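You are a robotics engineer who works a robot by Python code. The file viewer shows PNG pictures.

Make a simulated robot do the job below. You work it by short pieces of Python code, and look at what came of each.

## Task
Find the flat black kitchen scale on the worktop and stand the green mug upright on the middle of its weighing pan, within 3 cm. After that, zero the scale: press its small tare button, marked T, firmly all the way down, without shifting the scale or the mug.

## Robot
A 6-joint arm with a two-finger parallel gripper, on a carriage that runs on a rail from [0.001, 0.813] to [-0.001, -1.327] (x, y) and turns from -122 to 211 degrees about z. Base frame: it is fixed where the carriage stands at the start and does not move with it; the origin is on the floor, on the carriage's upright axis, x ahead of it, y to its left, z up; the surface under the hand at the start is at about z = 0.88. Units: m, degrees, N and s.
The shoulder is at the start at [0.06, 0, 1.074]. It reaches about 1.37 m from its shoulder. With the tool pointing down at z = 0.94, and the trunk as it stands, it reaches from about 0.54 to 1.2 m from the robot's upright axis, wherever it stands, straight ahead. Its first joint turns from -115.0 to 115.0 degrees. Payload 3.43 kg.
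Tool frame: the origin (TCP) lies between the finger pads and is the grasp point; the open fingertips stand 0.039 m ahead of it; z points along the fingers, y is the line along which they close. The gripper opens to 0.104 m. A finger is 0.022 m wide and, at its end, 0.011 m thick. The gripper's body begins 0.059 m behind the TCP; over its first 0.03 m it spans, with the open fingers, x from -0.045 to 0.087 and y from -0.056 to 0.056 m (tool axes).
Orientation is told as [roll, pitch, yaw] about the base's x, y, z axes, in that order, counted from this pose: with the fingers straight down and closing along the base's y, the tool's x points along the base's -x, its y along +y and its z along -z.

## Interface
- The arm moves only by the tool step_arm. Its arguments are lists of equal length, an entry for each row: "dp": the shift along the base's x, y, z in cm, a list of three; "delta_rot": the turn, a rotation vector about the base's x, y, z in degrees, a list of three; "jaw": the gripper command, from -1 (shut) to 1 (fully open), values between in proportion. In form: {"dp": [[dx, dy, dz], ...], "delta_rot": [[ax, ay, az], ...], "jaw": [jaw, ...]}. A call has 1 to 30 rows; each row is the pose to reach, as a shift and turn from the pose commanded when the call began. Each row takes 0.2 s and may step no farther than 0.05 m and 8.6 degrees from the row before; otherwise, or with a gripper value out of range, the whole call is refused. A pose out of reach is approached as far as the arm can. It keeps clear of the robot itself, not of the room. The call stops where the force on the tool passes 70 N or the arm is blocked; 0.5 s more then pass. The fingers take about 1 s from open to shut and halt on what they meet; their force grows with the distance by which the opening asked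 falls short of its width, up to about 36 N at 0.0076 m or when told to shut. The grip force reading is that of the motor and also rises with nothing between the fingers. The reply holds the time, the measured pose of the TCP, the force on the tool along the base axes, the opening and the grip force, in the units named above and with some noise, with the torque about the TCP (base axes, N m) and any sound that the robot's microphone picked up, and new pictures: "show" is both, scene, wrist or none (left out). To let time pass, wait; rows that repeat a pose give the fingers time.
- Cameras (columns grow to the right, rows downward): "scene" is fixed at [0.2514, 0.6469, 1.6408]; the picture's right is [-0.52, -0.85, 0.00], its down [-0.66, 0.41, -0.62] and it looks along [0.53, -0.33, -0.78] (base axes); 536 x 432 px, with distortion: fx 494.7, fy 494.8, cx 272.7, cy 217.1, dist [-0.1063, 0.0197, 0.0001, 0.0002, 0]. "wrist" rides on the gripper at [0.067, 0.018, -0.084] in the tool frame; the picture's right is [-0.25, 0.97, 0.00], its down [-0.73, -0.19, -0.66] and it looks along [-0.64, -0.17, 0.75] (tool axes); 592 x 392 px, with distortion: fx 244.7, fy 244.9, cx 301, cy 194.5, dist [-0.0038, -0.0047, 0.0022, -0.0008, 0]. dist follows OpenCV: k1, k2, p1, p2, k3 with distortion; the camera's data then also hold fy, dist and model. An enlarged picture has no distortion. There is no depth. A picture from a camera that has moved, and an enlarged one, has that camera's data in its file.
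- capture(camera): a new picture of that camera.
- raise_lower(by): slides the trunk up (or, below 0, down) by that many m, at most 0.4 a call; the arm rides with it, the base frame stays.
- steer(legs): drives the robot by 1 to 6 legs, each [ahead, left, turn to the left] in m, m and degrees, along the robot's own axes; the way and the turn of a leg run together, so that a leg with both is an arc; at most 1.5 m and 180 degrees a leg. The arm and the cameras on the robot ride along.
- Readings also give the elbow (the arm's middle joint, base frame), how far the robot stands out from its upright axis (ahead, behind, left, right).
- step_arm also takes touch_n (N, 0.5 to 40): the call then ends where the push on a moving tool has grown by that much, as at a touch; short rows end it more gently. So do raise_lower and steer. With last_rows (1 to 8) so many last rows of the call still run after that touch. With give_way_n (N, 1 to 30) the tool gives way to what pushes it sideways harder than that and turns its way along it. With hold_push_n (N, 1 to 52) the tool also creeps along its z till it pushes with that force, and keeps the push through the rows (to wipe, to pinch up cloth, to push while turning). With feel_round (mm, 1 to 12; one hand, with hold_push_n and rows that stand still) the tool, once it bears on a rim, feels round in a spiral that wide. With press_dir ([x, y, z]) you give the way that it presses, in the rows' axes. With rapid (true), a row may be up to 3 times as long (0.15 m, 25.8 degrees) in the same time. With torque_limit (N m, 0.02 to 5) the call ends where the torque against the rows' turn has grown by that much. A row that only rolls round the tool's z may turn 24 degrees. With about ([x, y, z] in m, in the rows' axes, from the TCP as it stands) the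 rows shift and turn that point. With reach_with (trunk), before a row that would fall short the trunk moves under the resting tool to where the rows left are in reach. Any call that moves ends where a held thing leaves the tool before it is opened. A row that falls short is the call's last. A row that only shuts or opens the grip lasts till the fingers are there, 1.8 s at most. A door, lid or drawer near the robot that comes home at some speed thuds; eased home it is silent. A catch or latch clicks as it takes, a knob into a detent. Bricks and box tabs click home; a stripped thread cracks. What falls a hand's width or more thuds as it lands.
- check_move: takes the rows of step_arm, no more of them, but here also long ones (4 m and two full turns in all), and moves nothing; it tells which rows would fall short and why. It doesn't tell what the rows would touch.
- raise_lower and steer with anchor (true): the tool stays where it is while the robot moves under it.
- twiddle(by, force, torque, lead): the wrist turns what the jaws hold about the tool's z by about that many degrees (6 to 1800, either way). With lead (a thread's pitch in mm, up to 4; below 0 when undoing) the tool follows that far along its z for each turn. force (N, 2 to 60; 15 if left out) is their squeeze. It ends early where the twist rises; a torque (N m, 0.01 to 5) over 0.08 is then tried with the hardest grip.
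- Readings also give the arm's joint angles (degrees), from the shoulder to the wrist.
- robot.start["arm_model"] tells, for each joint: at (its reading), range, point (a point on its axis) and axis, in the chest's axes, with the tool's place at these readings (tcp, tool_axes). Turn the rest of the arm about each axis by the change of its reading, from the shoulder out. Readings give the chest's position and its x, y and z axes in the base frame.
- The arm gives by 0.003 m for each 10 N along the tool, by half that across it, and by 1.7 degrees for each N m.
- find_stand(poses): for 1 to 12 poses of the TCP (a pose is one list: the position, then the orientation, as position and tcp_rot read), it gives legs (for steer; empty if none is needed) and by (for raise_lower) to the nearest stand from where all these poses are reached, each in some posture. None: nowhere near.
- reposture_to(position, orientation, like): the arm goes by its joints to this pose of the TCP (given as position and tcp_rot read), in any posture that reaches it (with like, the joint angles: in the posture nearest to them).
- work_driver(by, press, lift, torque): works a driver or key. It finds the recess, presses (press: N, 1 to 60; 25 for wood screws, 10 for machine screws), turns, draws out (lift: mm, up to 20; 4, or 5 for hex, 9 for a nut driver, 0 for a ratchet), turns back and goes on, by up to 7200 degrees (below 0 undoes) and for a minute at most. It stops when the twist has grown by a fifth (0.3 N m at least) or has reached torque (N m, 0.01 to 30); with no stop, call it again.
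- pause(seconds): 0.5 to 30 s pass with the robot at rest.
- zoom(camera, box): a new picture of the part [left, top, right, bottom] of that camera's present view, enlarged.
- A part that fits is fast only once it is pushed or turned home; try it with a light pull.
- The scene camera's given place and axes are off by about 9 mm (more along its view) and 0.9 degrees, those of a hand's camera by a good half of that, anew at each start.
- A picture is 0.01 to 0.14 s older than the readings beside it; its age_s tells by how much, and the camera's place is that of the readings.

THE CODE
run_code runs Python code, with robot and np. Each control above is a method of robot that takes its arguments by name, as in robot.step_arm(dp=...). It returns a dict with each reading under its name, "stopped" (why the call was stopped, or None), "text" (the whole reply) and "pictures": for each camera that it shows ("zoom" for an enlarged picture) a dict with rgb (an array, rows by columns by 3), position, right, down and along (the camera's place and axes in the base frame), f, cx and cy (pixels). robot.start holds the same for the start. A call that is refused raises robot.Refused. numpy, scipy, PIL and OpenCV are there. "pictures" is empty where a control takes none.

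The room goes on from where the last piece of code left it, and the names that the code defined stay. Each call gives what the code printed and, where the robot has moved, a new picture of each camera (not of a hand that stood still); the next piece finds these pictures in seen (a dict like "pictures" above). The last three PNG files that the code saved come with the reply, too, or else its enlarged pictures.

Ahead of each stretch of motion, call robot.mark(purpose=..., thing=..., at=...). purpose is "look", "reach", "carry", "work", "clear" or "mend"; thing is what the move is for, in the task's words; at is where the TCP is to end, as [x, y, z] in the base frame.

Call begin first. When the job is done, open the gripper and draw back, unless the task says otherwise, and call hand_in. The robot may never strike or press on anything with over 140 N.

Request:
begin()

```text
The code runs in /workdir/runs/start0.
t: 0.0
position: [0.673, 0.0486, 1.1702]
tcp_rot: [0.0, -0.1, -0.1]
wrist_force: [0.1, 0.2, -0.2]
wrist_torque: [-0.02, -0.01, -0.05]
finger_gap: 0.1039
finger_force: 0.0
joint angles: [-4.6, 20.1, 0.0, 119.4, 0.0, 40.4, 4.6]
elbow: [0.337, 0.0215, 1.7063]
trunk travel left (down, up): [-0.689, 0.301]
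robot x, y, heading: [-0.0022, -0.0032, -0.0]
stands out: [0.735, 0.306, 1.043, 1.558]
chest position: [-0.0005, 0.0008, 1.0734]
chest axes: [[1.0, 0.0, 0.0], [0.0, 1.0, 0.0], [0.0, 0.0, 1.0]]
at 0 s; pictures: scene, wrist
```

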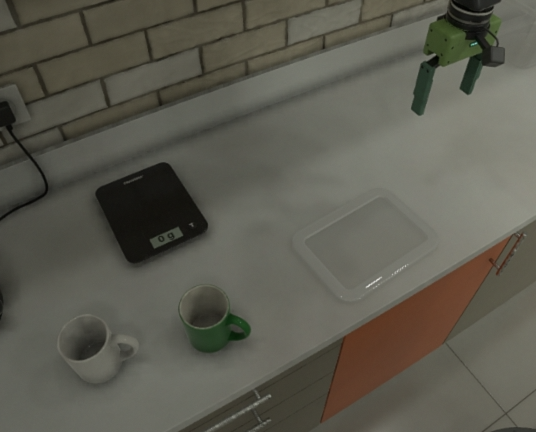

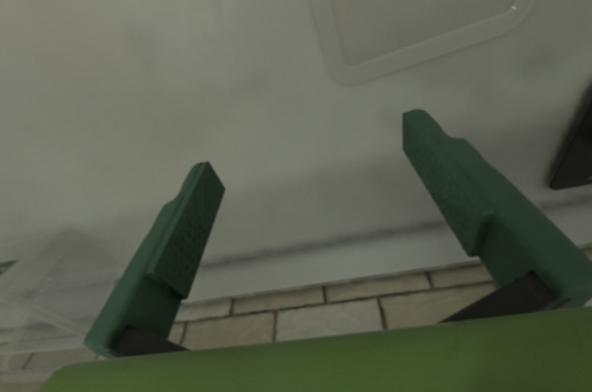

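```python
print(robot.start.keys())
print(robot.start['arm_model'])
for k,v in robot.start['pictures'].items():
    print(k,{a:b for a,b in v.items() if a!='rgb'})
z1=robot.zoom(camera='scene',box=[85,150,225,275])
z2=robot.zoom(camera='scene',box=[165,270,265,365])
for z in (z1,z2):
    print({a:(b if a!='rgb' else b.shape) for a,b in z['pictures']['zoom'].items()})
```

```text
dict_keys(['stopped', 'text', 't', 'position', 'tcp_rot', 'wrist_force', 'wrist_torque', 'finger_gap', 'finger_force', 'joint angles', 'elbow', 'trunk travel left (down, up)', 'robot x, y, heading', 'stands out', 'chest position', 'chest axes', 'pictures', 'arm_model'])
{'at': [-4.57, 20.15, 0.0, 119.44, 0.0, 40.42, 4.56], 'range': [[-112.0, 112.0], [-18.0, 155.0], [0.0, 0.0], [2.0, 147.0], [-164.0, 164.0], [-115.0, 115.0], [-172.0, 172.0]], 'point': [[0.06, 0.0, -0.1], [0.06, 0.0, 0.0], [0.1311, 0.0057, 0.1943], [0.3403, 0.0224, 0.6318], [0.4707, 0.0328, 0.5498], [0.6728, 0.049, 0.3116], [0.6728, 0.049, 0.2416]], 'axis': [[0.0, 0.0, -1.0], [-0.0796, 0.9968, 0.0], [0.0, 0.0, 0.0], [-0.0796, 0.9968, 0.0], [0.6462, 0.0516, -0.7614], [-0.0796, 0.9968, 0.0], [-0.0001, 0.0, -1.0]], 'slides': [False, False, False, False, False, False, False], 'tcp': [0.6728, 0.049, 0.0971], 'tool_axes': [[-1.0, -0.0001, 0.0001], [-0.0001, 1.0, 0.0], [-0.0001, 0.0, -1.0]]}
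scene {'position': array([0.2514, 0.6469, 1.6408]), 'right': array([-0.5243, -0.8515,  0.    ]), 'down': array([-0.6648,  0.4093, -0.6249]), 'along': array([ 0.5321, -0.3276, -0.7807]), 'f': 494.7, 'cx': 272.7, 'cy': 217.1, 'fy': 494.8, 'dist': array([-1.063e-01,  1.970e-02,  1.000e-04,  2.000e-04,  0.000e+00]), 'model': 'radial', 'age_s': 0.102}
wrist {'position': array([0.6063, 0.0675, 1.2539]), 'right': array([ 2.509e-01,  9.680e-01, -1.000e-04]), 'down': array([ 0.7307, -0.1893,  0.6559]), 'along': array([ 0.6349, -0.1647, -0.7549]), 'f': 244.7, 'cx': 301.0, 'cy': 194.5, 'fy': 244.9, 'dist': array([-0.0038, -0.0047,  0.0022, -0.0008,  0.    ]), 'model': 'radial', 'age_s': 0.098}
{'position': array([0.2514, 0.6469, 1.6408]), 'right': array([-0.5243, -0.8515,  0.    ]), 'down': array([-0.6648,  0.4093, -0.6249]), 'along': array([ 0.5321, -0.3276, -0.7807]), 'f': 1688.0, 'cx': 675.4, 'cy': 232.8, 'age_s': 0.102, 'rgb': (434, 536, 3)}
{'position': array([0.2514, 0.6469, 1.6408]), 'right': array([-0.5243, -0.8515,  0.    ]), 'down': array([-0.6648,  0.4093, -0.6249]), 'along': array([ 0.5321, -0.3276, -0.7807]), 'f': 2209.6, 'cx': 529.3, 'cy': -236.6, 'age_s': 0.102, 'rgb': (434, 536, 3)}
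at 0 s; pictures: 002_zoom.png, 003_zoom.png
```

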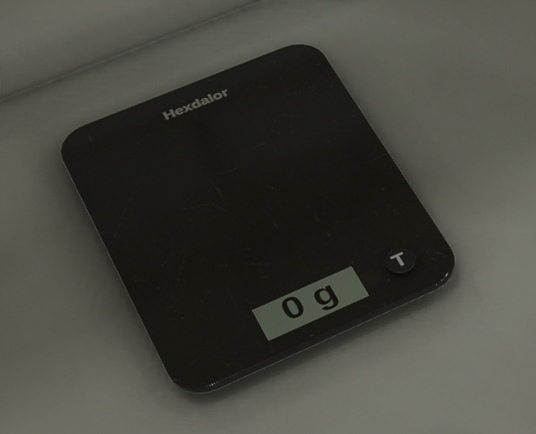

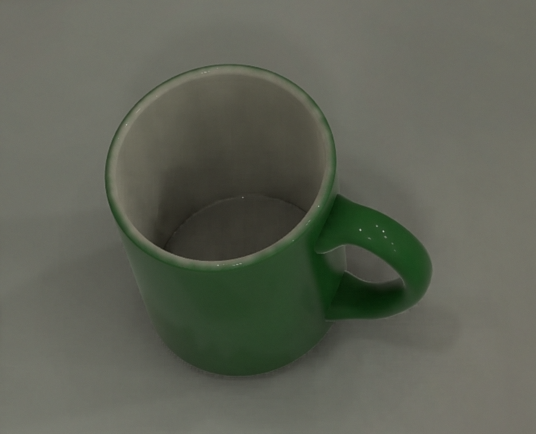

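```python
import cv2
from PIL import Image
def ray(p,u,v):
    if 'dist' in p and p.get('dist') is not None:
        K=np.array([[p['f'],0,p['cx']],[0,p.get('fy',p['f']),p['cy']],[0,0,1]])
        x,y=cv2.undistortPoints(np.array([[[u,v]]],float),K,np.array(p['dist']))[0,0]
    else:
        x=(u-p['cx'])/p['f'];y=(v-p['cy'])/p['f']
    d=x*np.array(p['right'])+y*np.array(p['down'])+np.array(p['along'])
    return np.array(p['position']),d/np.linalg.norm(d)
def onz(p,u,v,z):
    o,d=ray(p,u,v);return o+d*(z-o[2])/d[2]
def proj(p,P):
    P=np.atleast_2d(P)-np.array(p['position'])
    c=np.stack([P@p['right'],P@p['down'],P@p['along']],1)
    K=np.array([[p['f'],0,p['cx']],[0,p.get('fy',p['f']),p['cy']],[0,0,1]])
    d=np.array(p['dist']) if p.get('dist') is not None else np.zeros(5)
    return cv2.projectPoints(c,np.zeros(3),np.zeros(3),K,d)[0][:,0]
np.set_printoptions(precision=4,suppress=True)
S=z1['pictures']['zoom'];M=z2['pictures']['zoom']
for z in (0.895,0.905):
    print(z)
    for n,(u,v) in dict(a=(55,137),b=(312,37),c=(465,277),d=(188,398),T=(400,260),disp=(310,303)).items():
        print(n,onz(S,u,v,z))
for z in (0.96,0.97,0.98):
    pts=np.array([onz(M,u,v,z) for u,v in [(106,175),(222,64),(337,160),(215,270),(140,98),(305,92),(305,232),(135,243)]])
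    A=np.c_[2*pts[:,:2],np.ones(len(pts))];s=np.linalg.lstsq(A,(pts[:,:2]**2).sum(1),rcond=None)[0]
    print(z,s[:2],np.sqrt(s[2]+s[0]**2+s[1]**2))
pts=np.array([onz(M,u,v,0.88) for u,v in [(160,338),(190,365),(235,376),(285,365),(322,335)]])
A=np.c_[2*pts[:,:2],np.ones(len(pts))];s=np.linalg.lstsq(A,(pts[:,:2]**2).sum(1),rcond=None)[0]
print(s[:2],np.sqrt(s[2]+s[0]**2+s[1]**2))
def save(p,name,g=0.6,k=2):
    im=(255*(p['rgb']/255.)**g).astype(np.uint8)
    Image.fromarray(im).resize((im.shape[1]*k,im.shape[0]*k),Image.BICUBIC).save(name)
save(S,'s.png',0.5);save(M,'m.png');save(robot.start['pictures']['scene'],'sc.png')
```

```text
0.895
a [1.0145 0.609  0.895 ]
b [1.0118 0.445  0.895 ]
c [0.7941 0.4497 0.895 ]
d [0.7993 0.61   0.895 ]
T [0.8238 0.4752 0.895 ]
disp [0.8227 0.5302 0.895 ]
0.905
a [1.0043 0.6095 0.905 ]
b [1.0016 0.4477 0.905 ]
c [0.7869 0.4524 0.905 ]
d [0.7919 0.6105 0.905 ]
T [0.8161 0.4775 0.905 ]
disp [0.815  0.5317 0.905 ]
0.96 [0.6206 0.5444] 0.0397469037021945
0.97 [0.6152 0.5459] 0.039163077267099965
0.98 [0.6098 0.5474] 0.03857925083198998
[0.615  0.5471] 0.03633262248315765
at 0 s; pictures: s.png, m.png, sc.png
```

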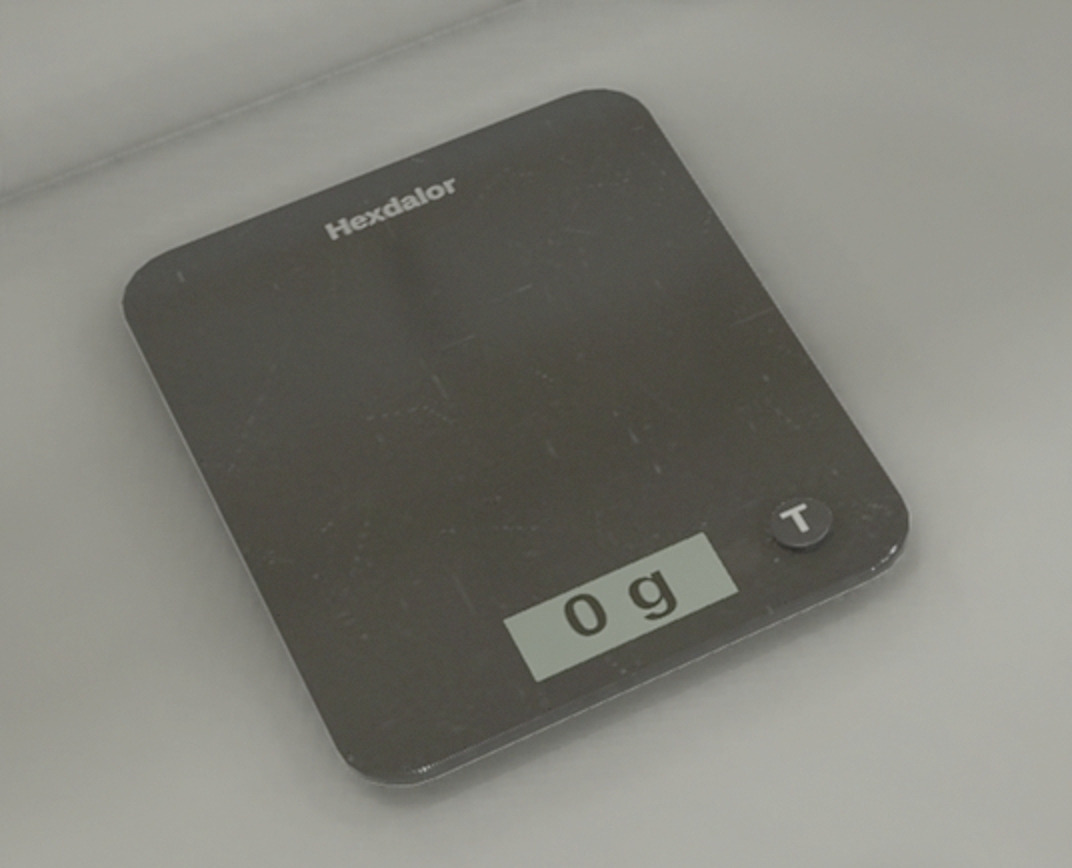

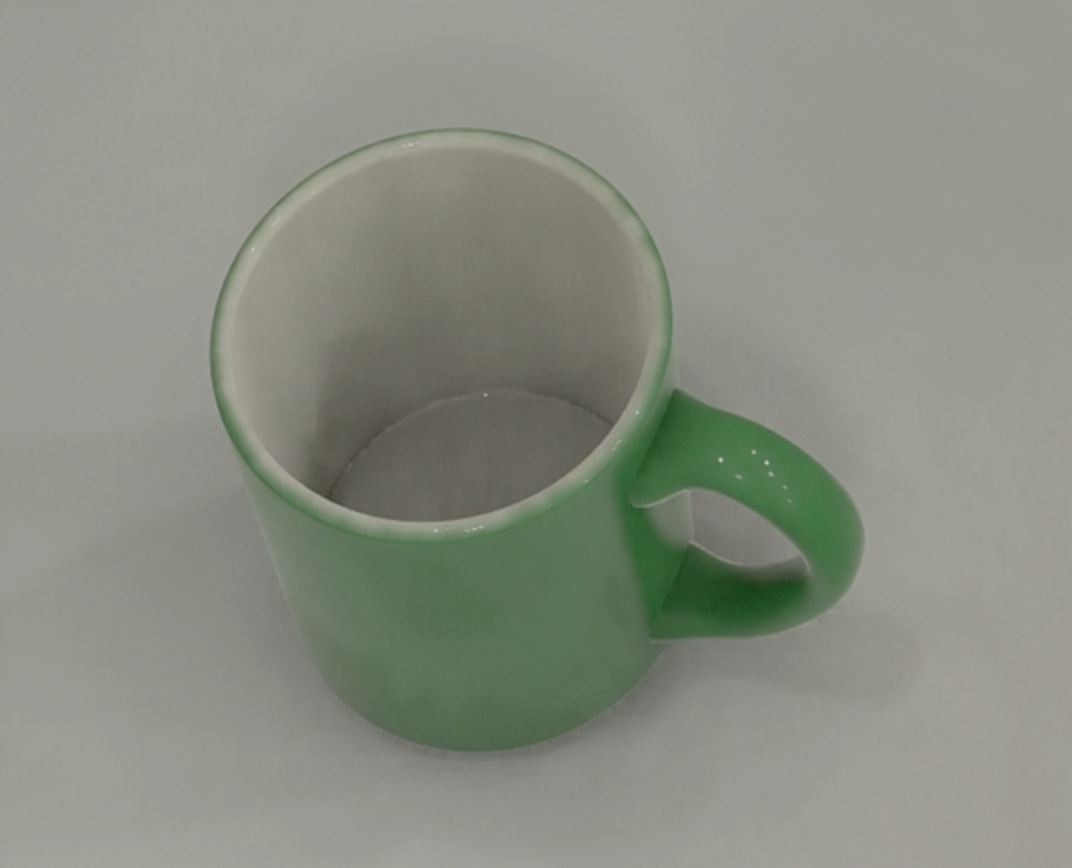

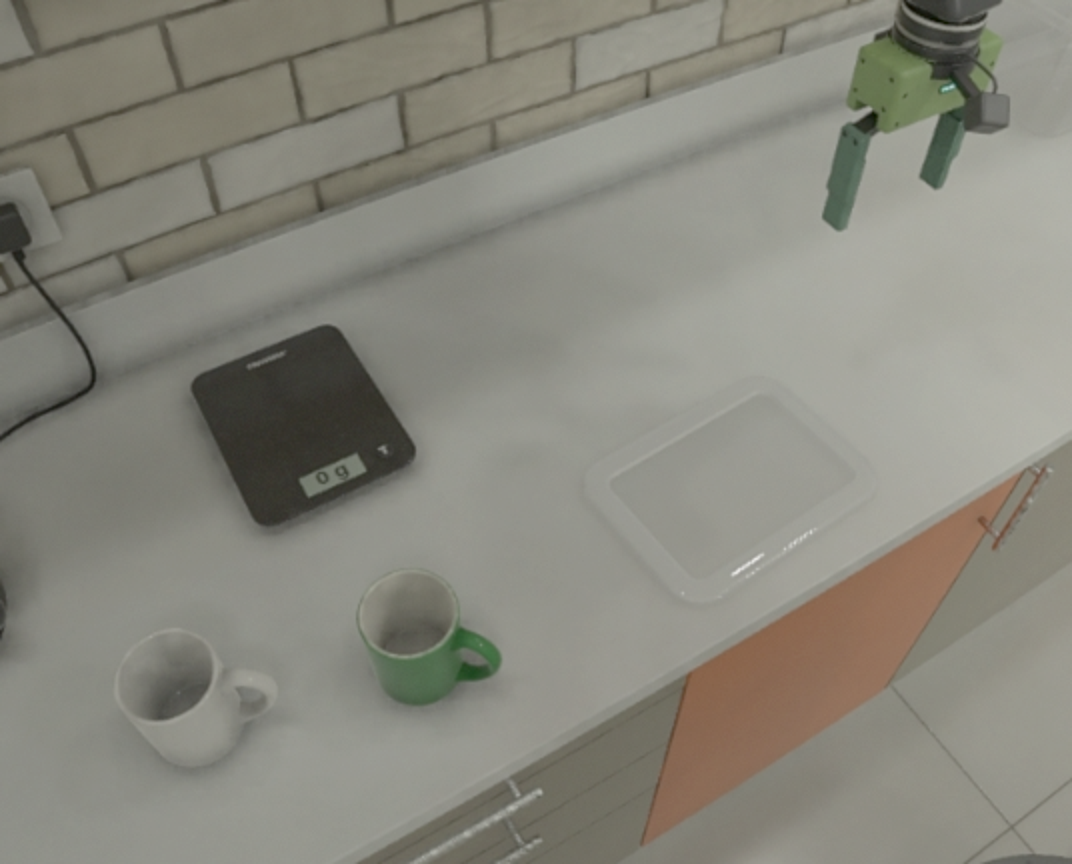

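```python
for u,v,z in [(328,222,0.955),(375,232,0.955),(422,275,0.925)]:
    P=onz(M,u,v,z);print(P,np.degrees(np.arctan2(P[1]-0.546,P[0]-0.615)),np.hypot(P[1]-0.546,P[0]-0.615))
sc=robot.start['pictures']['scene'];wr=robot.start['pictures']['wrist']
print('white',onz(sc,84,338,0.97),'wall',onz(sc,150,145,0.88))
p0=np.array(robot.start['position'])
print(proj(sc,[p0+[0,0.0575,-0.039],p0+[0,-0.0575,-0.039]]))
print(proj(wr,[p0+[0.011,0.052,-0.039],p0+[-0.011,0.052,-0.039],p0+[0.011,-0.052,-0.039],p0+[-0.011,-0.052,-0.039]]))
print('scale corner wrist',onz(wr,549,189,0.90))
pts=np.array([[0.615,0.546,1.06],[0.615,0.546,0.96],[0.615,0.546,1.03],[0.91,0.53,1.03],[0.91,0.53,0.98],[0.91,0.53,1.06],[0.82,0.476,1.06],[0.82,0.476,0.94]])
r=robot.check_move(dp=((pts-p0)*100).tolist(),delta_rot=[[0,0,a] for a in (25,25,25,65,65,65,30,30)],jaw=[1]*8)
print(r['text'])
z3=robot.zoom(camera='scene',box=[390,0,536,125])
z4=robot.zoom(camera='scene',box=[0,0,200,160])
print(proj(z3['pictures']['zoom'],[p0+[0,0.0575,-0.039],p0+[0,-0.0575,-0.039]]))
```

```text
[0.5843 0.5225 0.955 ] -142.64899331036148 0.03865477933177225
[0.5726 0.5107 0.955 ] -140.2348098056696 0.055151244960746755
[0.5636 0.4988 0.925 ] -137.41983706301187 0.06978061965310342
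white [0.6599 0.7234 0.97  ] wall [1.092 0.454 0.88 ]
[[418.7325 105.3782]
 [467.3142  84.2795]]
[[393.1392 140.9687]
 [392.5192 102.9698]
 [222.7566 178.1713]
 [205.3303 148.4353]]
scale corner wrist [1.0072 0.4495 0.9   ]
would fall short: row 1, 2, 3, 4, 5, 6, 7, 8 (row 1: the arm would meet the robot's body; short by 0.327 m and 16.0 degrees; no clear posture reaches the last pose from here; with reach_with the robot looks for a place from which the rows are in reach)
[[109.1434 368.6496]
 [272.943  295.9809]]
at 0 s; pictures: scene, wrist, 005_zoom.png, 006_zoom.png
```

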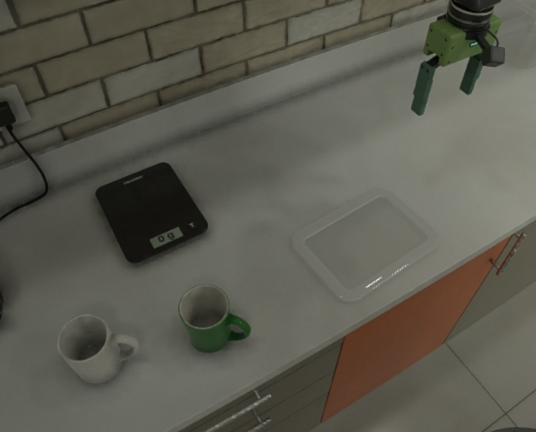

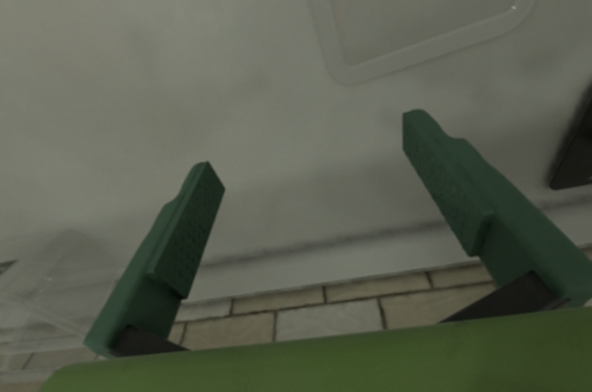

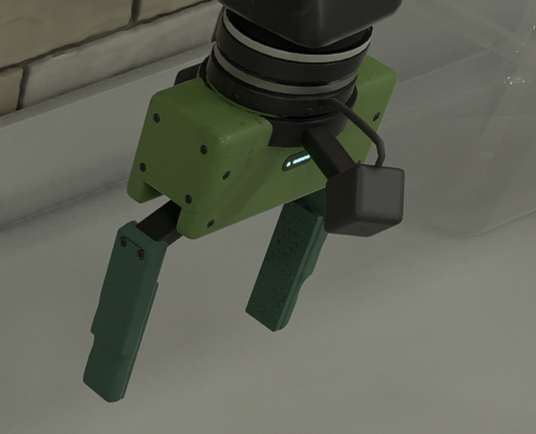

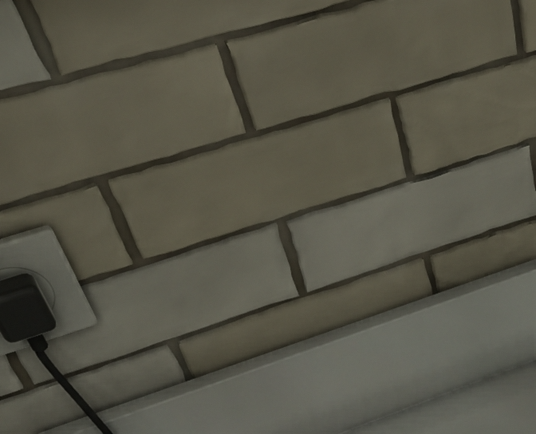

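```python
yaws=(25,25,25,65,65,65,30,30)
poses=[list(map(float,p))+[0,0,a] for p,a in zip(pts,yaws)]
r=robot.find_stand(poses=poses);print(r)
for p in poses:
    print(p,robot.find_stand(poses=[p])['text'])
for d in ([0,10,0],[0,15,0],[0,20,0],[0,30,0],[20,20,0],[20,30,0],[24,48,-14],[0,-30,0]):
    print(d,robot.check_move(dp=[d],delta_rot=[[0,0,0]],jaw=[1])['text'])
```

```text
{'stopped': None, 'text': 'legs: [[0.0002, 0.2243, 0.0], [0.0, 0.0, 15.0]]\nby: 0.0', 'legs': [[0.0002, 0.2243, 0.0], [0.0, 0.0, 15.0]], 'by': 0.0, 'pictures': {}}
[0.615, 0.546, 1.06, 0, 0, 25] legs: [[0.0, 0.0, 30.0]]
by: 0.0
[0.615, 0.546, 0.96, 0, 0, 25] legs: [[0.0, 0.0, 30.0]]
by: 0.0
[0.615, 0.546, 1.03, 0, 0, 25] legs: [[0.0, 0.0, -30.0]]
by: 0.0
[0.91, 0.53, 1.03, 0, 0, 65] legs: [[0.0002, 0.2243, 0.0]]
by: 0.0
[0.91, 0.53, 0.98, 0, 0, 65] legs: [[0.0002, 0.2243, 0.0]]
by: 0.0
[0.91, 0.53, 1.06, 0, 0, 65] legs: [[0.0002, 0.2243, 0.0]]
by: 0.0
[0.82, 0.476, 1.06, 0, 0, 30] legs: [[0.0, 0.0, 15.0]]
by: 0.0
[0.82, 0.476, 0.94, 0, 0, 30] legs: [[0.0, 0.0, 15.0]]
by: 0.0
[0, 10, 0] every row is in reach
[0, 15, 0] every row is in reach
[0, 20, 0] would fall short: row 1 (row 1: the arm would meet the robot's body; short by 0.011 m and 0.0 degrees; no clear posture reaches the last pose from here; it does with the tool turned by [0.0, 15.0, 0.0] degrees about the base axes; with reach_with the robot looks for a place from which the rows are in reach)
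[0, 30, 0] would fall short: row 1 (row 1: the arm would meet the robot's body; short by 0.111 m and 0.0 degrees; no clear posture reaches the last pose from here; with reach_with the robot looks for a place from which the rows are in reach)
[20, 20, 0] every row is in reach
[20, 30, 0] would fall short: row 1 (row 1: the arm would meet the robot's body; short by 0.055 m and 0.0 degrees; no clear posture reaches the last pose from here; it does with the tool turned by [11.0, 11.0, 0.0] degrees about the base axes; with reach_with the robot looks for a place from which the rows are in reach)
[24, 48, -14] would fall short: row 1 (row 1: the arm would meet the robot's body; short by 0.285 m and 0.0 degrees; no clear posture reaches the last pose from here; with reach_with the robot looks for a place from which the rows are in reach)
[0, -30, 0] would fall short: row 1 (row 1: the arm would meet the robot's body; short by 0.012 m and 0.0 degrees; no clear posture reaches the last pose from here; it does with the tool turned by [-15.0, 0.0, 0.0] degrees about the base axes; with reach_with the robot looks for a place from which the rows are in reach)
at 0 s; pictures: scene, wrist
```

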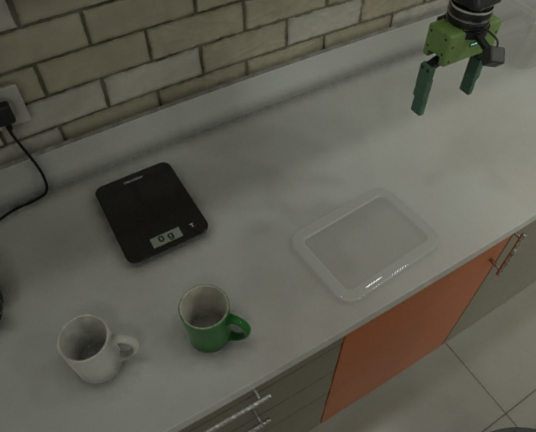

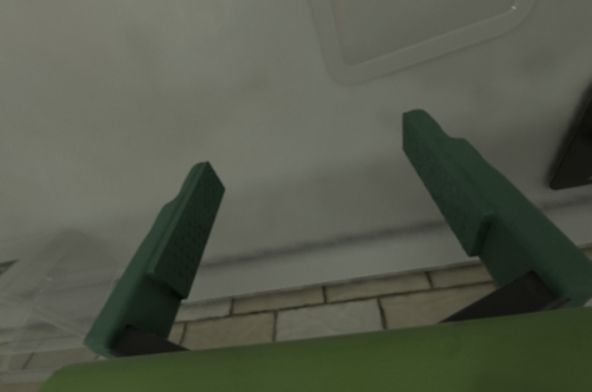

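```python
robot.mark(purpose='reach',thing='green mug',at=[0.60,0.535,1.17])
r=robot.steer(legs=[[0.045,0.222,23.0]])
print(r['text'])
```

```text
t: 1.9
position: [0.602, 0.5283, 1.1707]
tcp_rot: [-0.1, 0.0, 22.8]
wrist_force: [0.3, -0.4, -0.5]
wrist_torque: [0.0, -0.02, 0.0]
finger_gap: 0.1039
finger_force: 0.0
joint angles: [-4.6, 20.1, 0.0, 119.4, 0.0, 40.4, 4.6]
elbow: [0.3065, 0.3767, 1.706]
trunk travel left (down, up): [-0.689, 0.301]
robot x, y, heading: [-0.0037, 0.2253, 23.0]
stands out: [0.735, 0.811, 0.808, 1.695]
chest position: [-0.0005, 0.2239, 1.074]
chest axes: [[0.9228, 0.3854, 0.0], [-0.3854, 0.9228, -0.0001], [0.0, 0.0001, 1.0]]
at 2 s; pictures: scene, wrist
```

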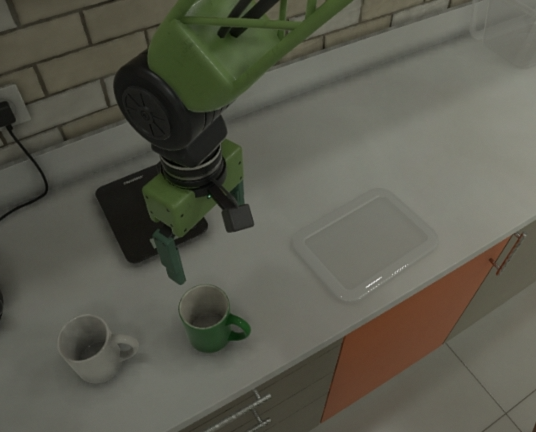

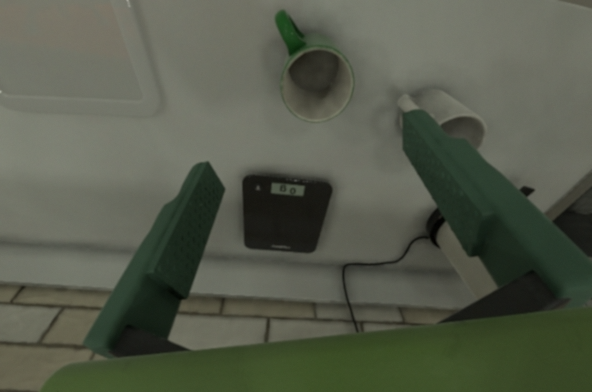

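```python
r0=r
W1m=robot.zoom(camera='wrist',box=[250,0,390,130])['pictures']['zoom']
W1s=robot.zoom(camera='wrist',box=[225,165,350,260])['pictures']['zoom']
print({a:(b if a!='rgb' else b.shape) for a,b in W1m.items()})
save(W1m,'a.png');save(W1s,'b.png',0.5)
```

```text
{'position': array([0.5327, 0.5193, 1.2546]), 'right': array([-0.1405,  0.9901, -0.0015]), 'down': array([0.7468, 0.1069, 0.6564]), 'along': array([ 0.65  ,  0.0911, -0.7545]), 'f': 726.8, 'cx': 238.4, 'cy': 584.3, 'age_s': 0.091, 'rgb': (393, 592, 3)}
at 2 s; pictures: a.png, b.png
```

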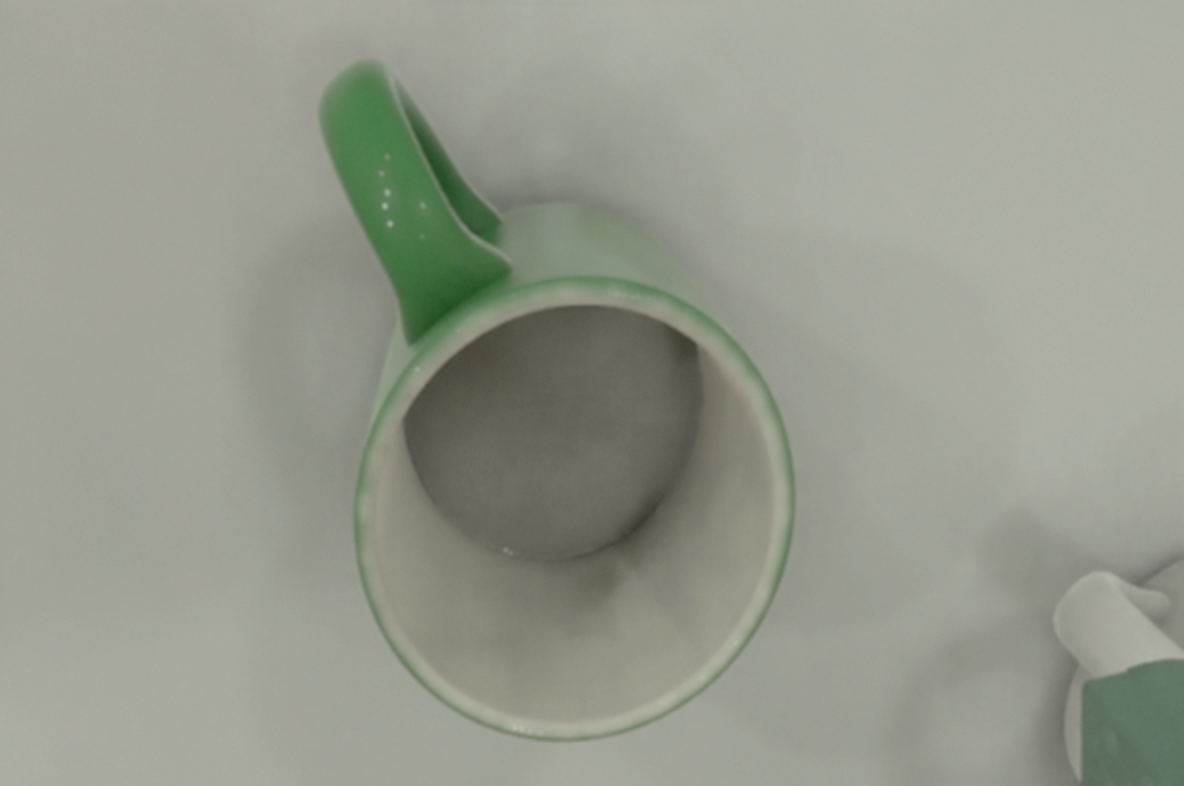

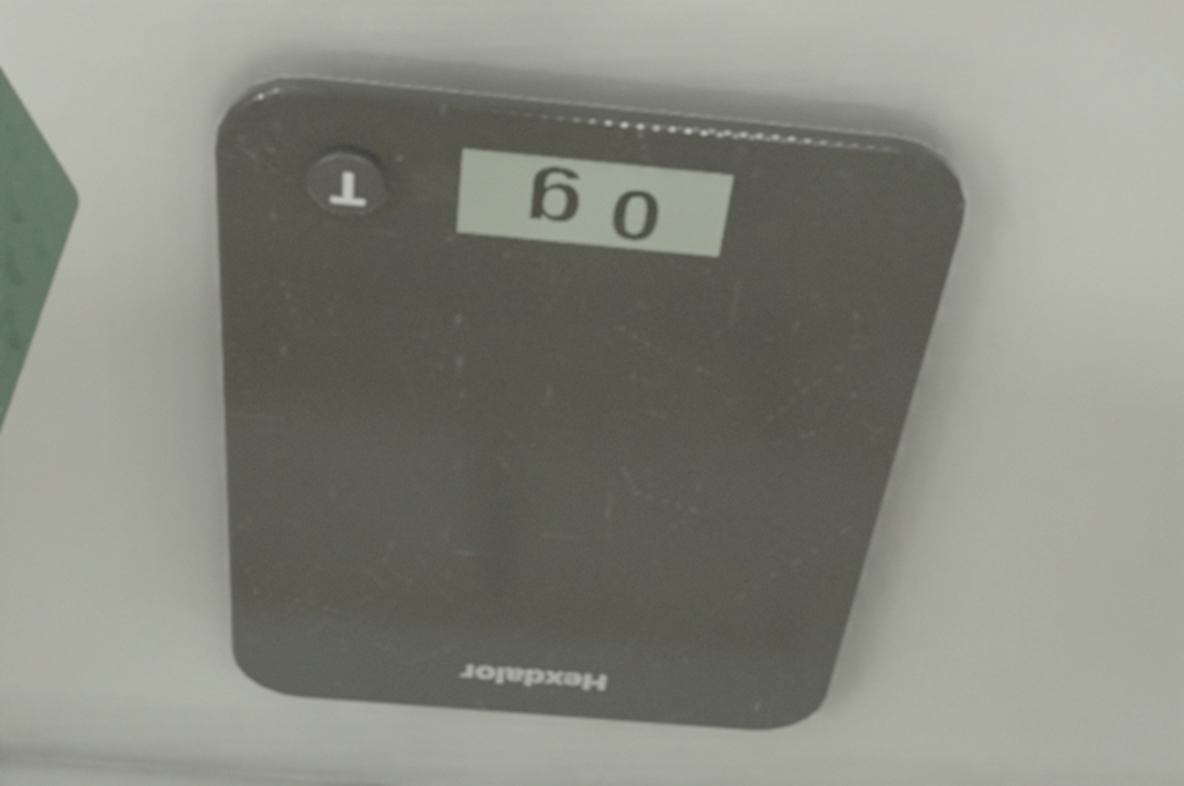

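```python
def circ(p,uv,z,k=2):
    pts=np.array([onz(p,u/k,v/k,z) for u,v in uv])
    A=np.c_[2*pts[:,:2],np.ones(len(pts))];s=np.linalg.lstsq(A,(pts[:,:2]**2).sum(1),rcond=None)[0]
    R=np.sqrt(s[2]+s[0]**2+s[1]**2)
    return s[:2],round(R,4),round(np.std(np.linalg.norm(pts[:,:2]-s[:2],axis=1)),5)
rim1=[(355,515),(590,277),(795,490),(565,741),(420,350),(735,340),(735,665),(410,675)]
for z in (0.96,0.97,0.98): print(z,circ(W1m,rim1,z))
def tri(rs):
    A=np.zeros((3,3));b=np.zeros(3)
    for o,d in rs:
        Q=np.eye(3)-np.outer(d,d);A+=Q;b+=Q@o
    P=np.linalg.solve(A,b)
    return P,[round(np.linalg.norm(np.cross(P-o,d)),4) for o,d in rs]
cor={'T':((799,521),(347,185)),'d1':((738,589),(463,149)),'d2':((537,682),(734,176)),'d3':((504,620),(719,257)),'d4':((703,533),(457,231)),'logo':((391,208),(534,677))}
for n,(a,b) in cor.items():
    print(n,tri([ray(S,a[0]/2,a[1]/2),ray(W1s,b[0]/2,b[1]/2)]),onz(S,a[0]/2,a[1]/2,0.9),onz(W1s,b[0]/2,b[1]/2,0.9))
C=np.array([onz(W1s,u/2,v/2,0.9) for u,v in [(214,82),(978,155),(818,734),(234,692)]]);print(C,C.mean(0))
p0=np.array(r0['position'])
print(robot.check_move(dp=((np.array(poses)[:,:3]-p0)*100).tolist(),delta_rot=[[0,0,a-23] for a in yaws],jaw=[1]*8)['text'])
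```

```text
0.96 (array([0.6215, 0.5506]), np.float64(0.0429), np.float64(0.00026))
0.97 (array([0.6185, 0.5495]), np.float64(0.0415), np.float64(0.00025))
0.98 (array([0.6155, 0.5484]), np.float64(0.04), np.float64(0.00024))
T (array([0.7805, 0.4877, 0.9563]), [np.float64(0.0034), np.float64(0.0034)]) [0.8198 0.4767 0.9   ] [0.832  0.4797 0.9   ]
d1 (array([0.7818, 0.5076, 0.9395]), [np.float64(0.0034), np.float64(0.0034)]) [0.8073 0.5012 0.9   ] [0.8178 0.5051 0.9   ]
d2 (array([0.7903, 0.5627, 0.9281]), [np.float64(0.0033), np.float64(0.0033)]) [0.8073 0.5602 0.9   ] [0.8169 0.5661 0.9   ]
d3 (array([0.809 , 0.5625, 0.9328]), [np.float64(0.003), np.float64(0.003)]) [0.831  0.5597 0.9   ] [0.8415 0.5663 0.9   ]
d4 (array([0.7978, 0.5085, 0.9462]), [np.float64(0.0034), np.float64(0.0034)]) [0.8299 0.5012 0.9   ] [0.8422 0.5052 0.9   ]
logo (array([0.9479, 0.5354, 0.9437]), [np.float64(0.0005), np.float64(0.0005)]) [0.9911 0.5289 0.9   ] [1.0071 0.5373 0.9   ]
[[0.807  0.4504 0.9   ]
 [0.8032 0.6192 0.9   ]
 [1.0224 0.6224 0.9   ]
 [1.0264 0.4524 0.9   ]] [0.9147 0.5361 0.9   ]
every row is in reach
at 2 s; pictures: scene, wrist
```

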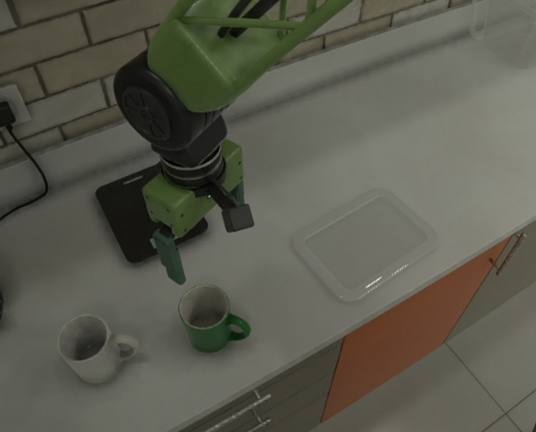

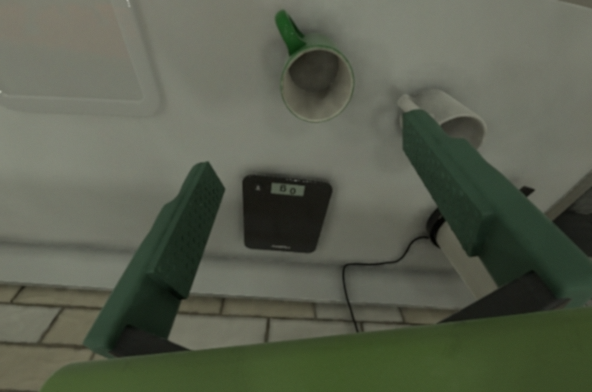

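```python
from scipy.spatial.transform import Rotation as Rot
from scipy.interpolate import PchipInterpolator
cmd=np.array(r0['position'],float);cyaw=22.8
def rows_to(P,Y,J,**kw):
    global cmd,cyaw
    P=np.array(P,float)
    r=robot.step_arm(dp=((P-cmd)*100).tolist(),delta_rot=[[0,0,float(y-cyaw)] for y in Y],jaw=[float(j) for j in J],**kw)
    if r['stopped']: cmd=np.array(r['position'],float);cyaw=r['tcp_rot'][2]
    else: cmd=P[-1].copy();cyaw=float(Y[-1])
    print(r['text']);return r
def ease(n):
    s=np.arange(1,n+1)/n;return s*s*(3-2*s)
def go(p,yaw,jaw,n,**kw):
    s=ease(n)
    return rows_to(cmd+np.outer(s,np.array(p)-cmd),cyaw+s*(yaw-cyaw),[jaw]*n,**kw)
robot.mark(purpose='reach',thing='green mug',at=[0.616,0.548,0.962])
r1=go([0.615,0.548,1.06],25,1,6)
```

```text
t: 3.6
position: [0.6147, 0.548, 1.0602]
tcp_rot: [0.0, 0.2, 24.4]
wrist_force: [0.2, 0.4, -0.2]
wrist_torque: [-0.01, 0.02, -0.01]
finger_gap: 0.1039
finger_force: 0.0
joint angles: [-5.7, 28.9, 0.0, 122.2, -0.1, 29.1, 3.9]
elbow: [0.3812, 0.4239, 1.6572]
joints allow a turn about the tool's z of: [170.0, -170.0]
trunk travel left (down, up): [-0.689, 0.301]
robot x, y, heading: [-0.0008, 0.2242, 23.0]
stands out: [0.756, 0.812, 0.807, 1.695]
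chest position: [-0.0006, 0.2244, 1.074]
chest axes: [[0.9226, 0.3857, 0.0001], [-0.3857, 0.9226, 0.0], [-0.0001, 0.0, 1.0]]
at 4 s; pictures: scene, wrist
```

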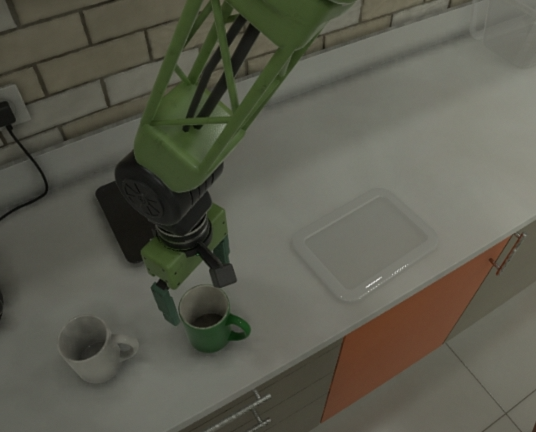

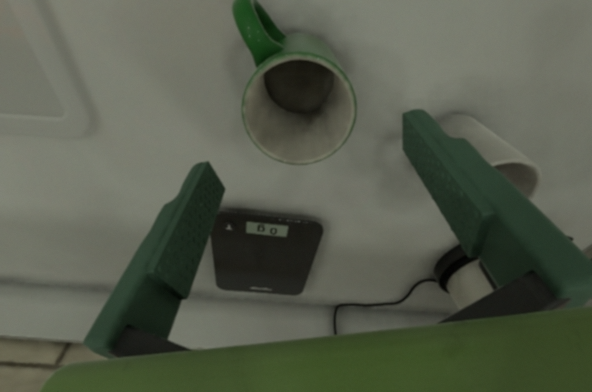

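```python
W2m=robot.zoom(camera='wrist',box=[195,35,435,200])['pictures']['zoom']
W2s=robot.zoom(camera='wrist',box=[200,200,335,300])['pictures']['zoom']
save(W2m,'a.png');save(W2s,'b.png',0.5)
```

```text
at 4 s; pictures: a.png, b.png
```

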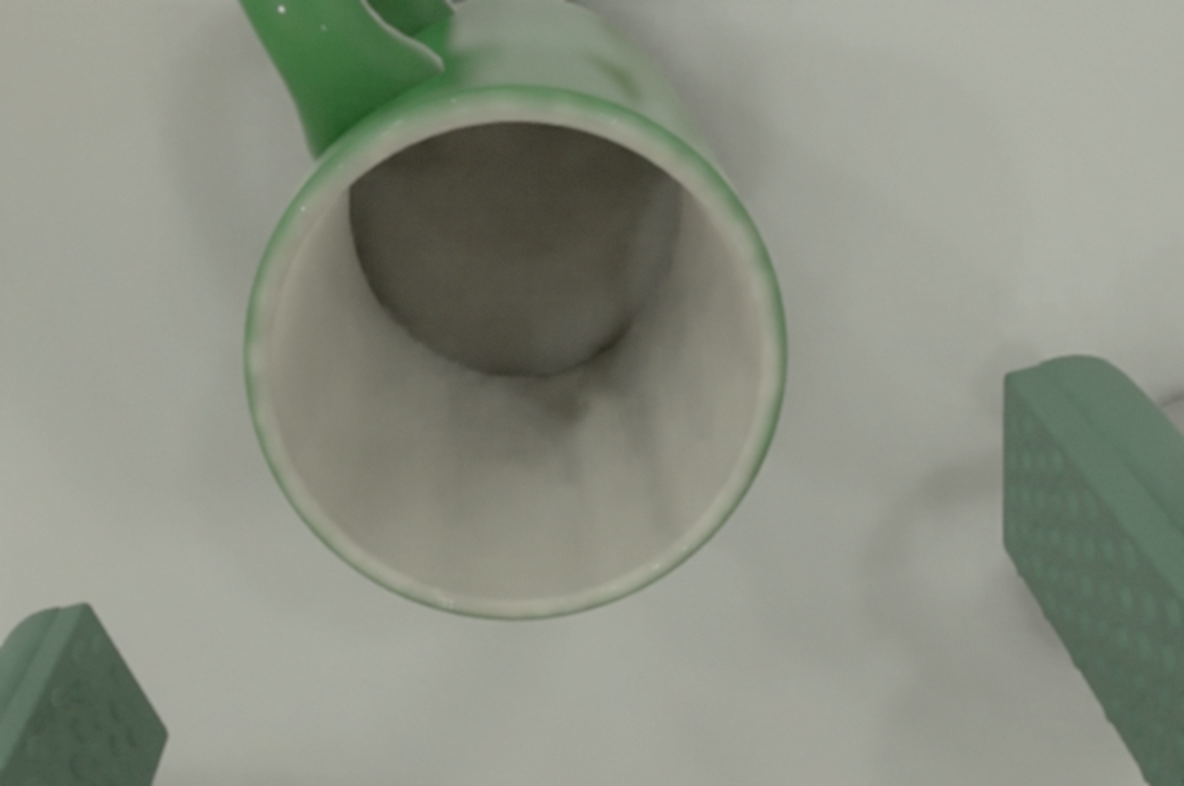

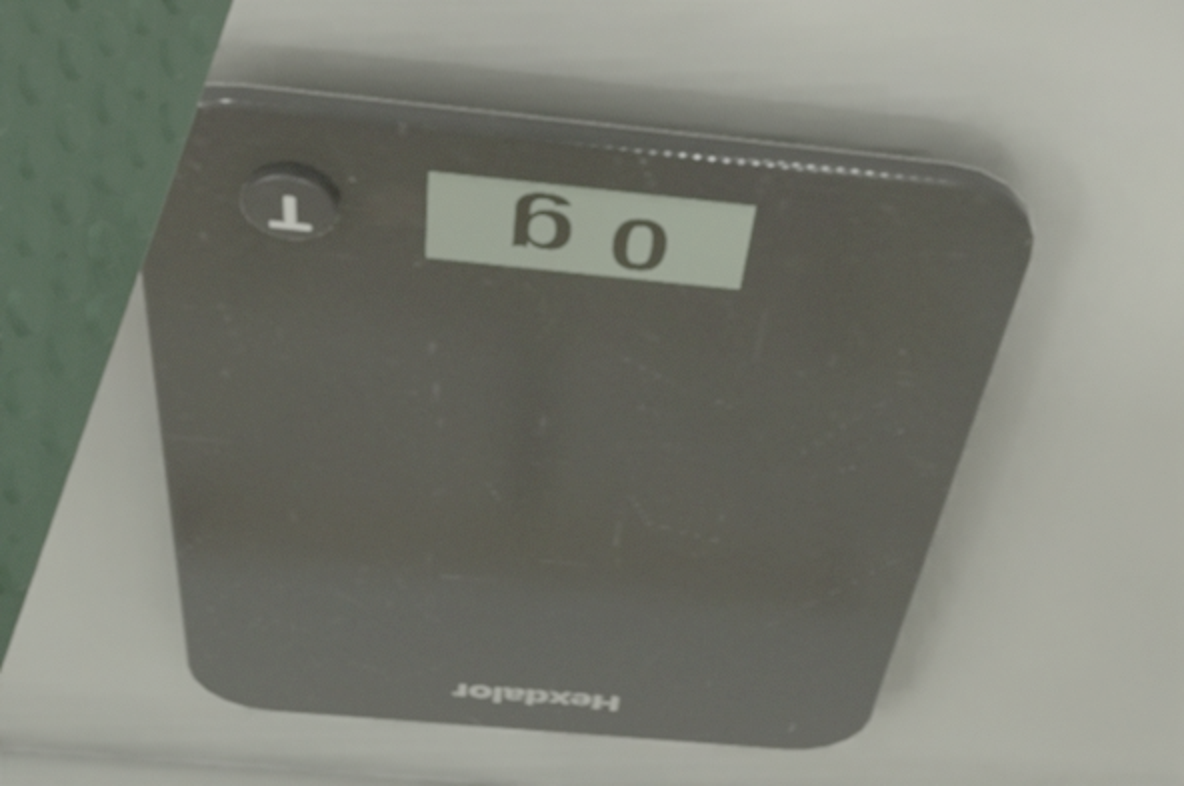

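```python
rim2=[(244,350),(520,85),(787,350),(515,620),(320,160),(710,162),(705,545),(325,545)]
for z in (0.96,0.97,0.975,0.98,0.99): print(z,circ(W1m,rim1,z),circ(W2m,rim2,z))
cor2={'T':(290,206),'d1':(429,171),'d2':(757,206),'d3':(740,290),'d4':(425,257),'logo':(536,697)}
for n,c in cor2.items():
    b=cor[n][1]
    print(n,tri([ray(W2s,c[0]/2,c[1]/2),ray(W1s,b[0]/2,b[1]/2)]))
# fingertip corners in tool-aligned axes
def toolR(r): return Rot.from_euler('xyz',r['tcp_rot'],degrees=True).as_matrix()
for dz in (0.035,0.039,0.042):
  print(dz,[toolR(r1).T@(onz(W2m,u/2,v/2,r1['position'][2]-dz)-r1['position']) for u,v in [(1005,376),(1004,543),(88,603),(168,736)]])
```

```text
0.96 (array([0.6215, 0.5506]), np.float64(0.0429), np.float64(0.00026)) (array([0.624 , 0.5499]), np.float64(0.0446), np.float64(0.00027))
0.97 (array([0.6185, 0.5495]), np.float64(0.0415), np.float64(0.00025)) (array([0.6198, 0.5492]), np.float64(0.0421), np.float64(0.00025))
0.975 (array([0.617, 0.549]), np.float64(0.0408), np.float64(0.00025)) (array([0.6176, 0.5489]), np.float64(0.0409), np.float64(0.00025))
0.98 (array([0.6155, 0.5484]), np.float64(0.04), np.float64(0.00024)) (array([0.6155, 0.5486]), np.float64(0.0397), np.float64(0.00024))
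0.99 (array([0.6125, 0.5474]), np.float64(0.0386), np.float64(0.00024)) (array([0.6113, 0.5479]), np.float64(0.0373), np.float64(0.00022))
T (array([0.8309, 0.4801, 0.9015]), [np.float64(0.0002), np.float64(0.0002)])
d1 (array([0.817 , 0.5054, 0.9012]), [np.float64(0.0002), np.float64(0.0002)])
d2 (array([0.816 , 0.5661, 0.9012]), [np.float64(0.0002), np.float64(0.0002)])
d3 (array([0.8398, 0.5662, 0.902 ]), [np.float64(0.0001), np.float64(0.0001)])
d4 (array([0.8404, 0.5055, 0.9021]), [np.float64(0.0002), np.float64(0.0002)])
logo (array([1.0049, 0.5374, 0.9016]), [np.float64(0.0002), np.float64(0.0002)])
0.035 [array([-0.0065,  0.0557, -0.035 ]), array([ 0.014 ,  0.0558, -0.035 ]), array([-0.0049, -0.0513, -0.035 ]), array([ 0.0167, -0.0512, -0.0349])]
0.039 [array([-0.0045,  0.0569, -0.039 ]), array([ 0.0168,  0.0571, -0.0389]), array([-0.0028, -0.0537, -0.039 ]), array([ 0.0195, -0.0536, -0.0389])]
0.042 [array([-0.003 ,  0.0578, -0.042 ]), array([ 0.0188,  0.058 , -0.0419]), array([-0.0013, -0.0555, -0.042 ]), array([ 0.0216, -0.0554, -0.0419])]
at 4 s; pictures: none, as the robot has not moved
```

```python
robot.mark(purpose='reach',thing='green mug',at=[0.6145,0.5465,0.958])
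r2=go([0.6145,0.5465,0.958],25,1,7)
if not r2['stopped'] and np.linalg.norm(r2['wrist_force'])<3:
    r3=rows_to([cmd],[cyaw],[0.25])
```

```text
t: 6.1
position: [0.616, 0.546, 0.9578]
tcp_rot: [0.0, 0.2, 25.0]
wrist_force: [-0.7, -0.2, 0.0]
wrist_torque: [0.02, 0.02, 0.02]
finger_gap: 0.1039
finger_force: 0.1
joint angles: [-5.4, 37.0, 0.0, 125.4, -0.1, 17.9, 3.2]
elbow: [0.4542, 0.4612, 1.5932]
joints allow a turn about the tool's z of: [170.0, -170.0]
trunk travel left (down, up): [-0.689, 0.301]
robot x, y, heading: [-0.0008, 0.2242, 23.0]
stands out: [0.752, 0.812, 0.807, 1.695]
chest position: [-0.0004, 0.2244, 1.074]
chest axes: [[0.9226, 0.3857, 0.0], [-0.3857, 0.9226, 0.0001], [0.0001, -0.0001, 1.0]]
t: 6.9
position: [0.6158, 0.5462, 0.9578]
tcp_rot: [-0.1, 0.2, 25.0]
wrist_force: [-0.7, 0.2, -0.8]
mean force: [0.05, 0.34, 0.03]
wrist_torque: [-0.02, 0.01, 0.0]
finger_gap: 0.0801
finger_force: 35.4
joint angles: [-5.4, 37.0, 0.0, 125.4, -0.3, 17.9, 3.3]
elbow: [0.4542, 0.4612, 1.5932]
joints allow a turn about the tool's z of: [170.0, -170.0]
trunk travel left (down, up): [-0.689, 0.301]
robot x, y, heading: [-0.0008, 0.2242, 23.0]
stands out: [0.752, 0.812, 0.807, 1.695]
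chest position: [0.0001, 0.2246, 1.0724]
chest axes: [[0.9226, 0.3857, 0.0], [-0.3857, 0.9226, 0.0], [0.0, 0.0, 1.0]]
at 7 s; pictures: scene, wrist
```

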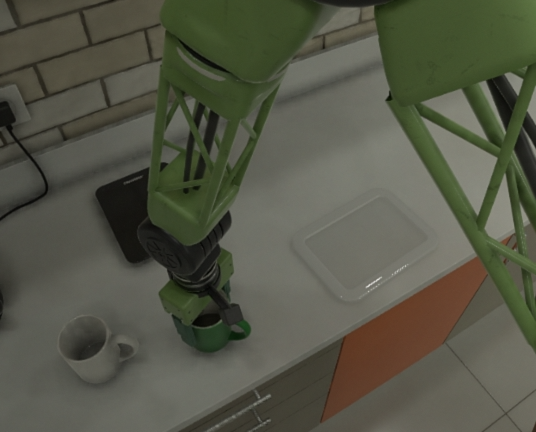

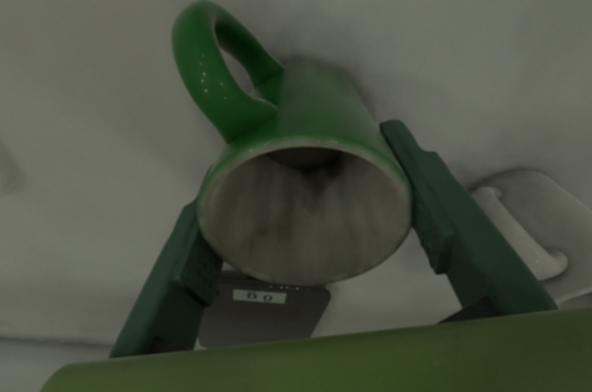

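```python
def ss(x): x=np.clip(x,0,1);return x*x*(3-2*x)
n=16;t=np.arange(1,n+1)/n
tgt=np.array([0.917,0.533,0.993])
h=ss((t-0.10)/0.80)
P=np.c_[cmd[0]+h*(tgt[0]-cmd[0]),cmd[1]+h*(tgt[1]-cmd[1]),cmd[2]+(1.025-cmd[2])*ss(t/0.36)+(tgt[2]-1.025)*ss((t-0.62)/0.38)]
Y=cyaw+h*(70-cyaw)
c=robot.check_move(dp=((P-cmd)*100).tolist(),delta_rot=[[0,0,y-cyaw] for y in Y],jaw=[0.25]*n)['text'];print(c)
if 'every row' in c:
    robot.mark(purpose='carry',thing='green mug',at=[0.917,0.533,0.978])
    r4=rows_to(P,Y,[0.25]*n)
```

```text
every row is in reach
t: 10.4
position: [0.9163, 0.5327, 0.9911]
tcp_rot: [-0.3, 0.0, 69.9]
wrist_force: [0.1, -0.3, -2.7]
wrist_torque: [-0.01, 0.01, 0.03]
finger_gap: 0.0801
finger_force: 35.4
joint angles: [4.3, 48.4, 0.0, 86.2, -0.2, 45.2, -51.4]
elbow: [0.5733, 0.4186, 1.497]
joints allow a turn about the tool's z of: [220.0, -120.0]
trunk travel left (down, up): [-0.689, 0.301]
robot x, y, heading: [-0.0008, 0.2242, 23.0]
stands out: [1.026, 0.812, 0.807, 1.695]
chest position: [0.0003, 0.2246, 1.0724]
chest axes: [[0.9226, 0.3857, -0.0002], [-0.3857, 0.9226, 0.0], [0.0002, 0.0001, 1.0]]
at 10 s; pictures: scene, wrist
```

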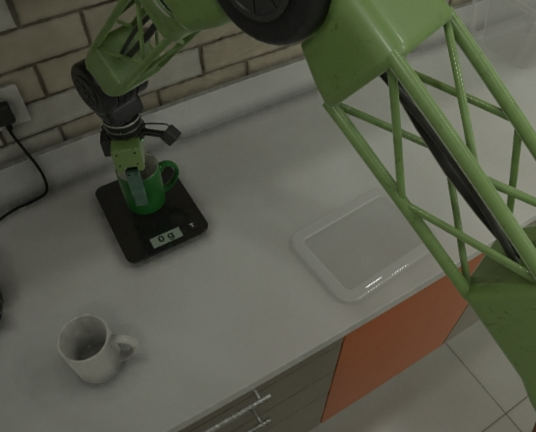

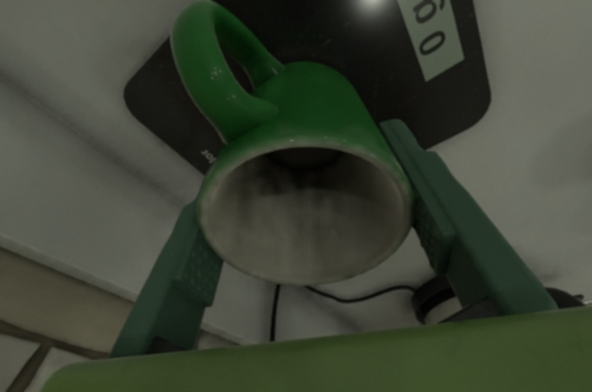

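```python
W3=seen['wrist']
for z in (0.895,0.9,0.905):
    print(z,'d2',onz(W3,464,59,z),'d3',onz(W3,425,82,z),'near edge',onz(W3,480,40,z),'far edge',onz(W3,165,150,z),'right edge',onz(W3,150,58,z),'left edge',onz(W3,455,135,z))
print(tri([ray(W3,425,82),ray(W2s,370,145),ray(W1s,719/2,257/2)]))
print(tri([ray(W3,464,59),ray(W2s,757/2,103),ray(W1s,734/2,176/2)]))
for z in (1.005,1.01,1.015):print(circ(W3,[(198,205),(305,137),(414,200),(310,286)],z,k=1))
W3z=robot.zoom(camera='wrist',box=[360,0,520,130])['pictures']['zoom']
Z=robot.zoom(camera='scene',box=[85,140,225,275])['pictures']['zoom']
save(W3z,'a.png');save(Z,'b.png')
```

```text
0.895 d2 [0.8095 0.5697 0.895 ] d3 [0.8354 0.5698 0.895 ] near edge [0.7987 0.5638 0.895 ] far edge [1.0336 0.5001 0.895 ] right edge [0.9809 0.451  0.895 ] left edge [0.8274 0.6246 0.895 ]
0.9 d2 [0.8114 0.5671 0.9   ] d3 [0.8365 0.5672 0.9   ] near edge [0.8008 0.5614 0.9   ] far edge [1.0292 0.4995 0.9   ] right edge [0.978  0.4518 0.9   ] left edge [0.8287 0.6205 0.9   ]
0.905 d2 [0.8132 0.5646 0.905 ] d3 [0.8376 0.5647 0.905 ] near edge [0.803 0.559 0.905] far edge [1.0249 0.4988 0.905 ] right edge [0.9751 0.4525 0.905 ] left edge [0.8301 0.6164 0.905 ]
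(array([0.8375, 0.5657, 0.904 ]), [np.float64(0.0005), np.float64(0.0004), np.float64(0.0004)])
(array([0.813 , 0.5655, 0.9042]), [np.float64(0.0005), np.float64(0.0005), np.float64(0.0004)])
(array([0.9226, 0.5479]), np.float64(0.0467), np.float64(0.00013))
(array([0.9193, 0.5429]), np.float64(0.0434), np.float64(0.00012))
(array([0.9161, 0.538 ]), np.float64(0.0401), np.float64(0.00011))
at 10 s; pictures: a.png, b.png
```

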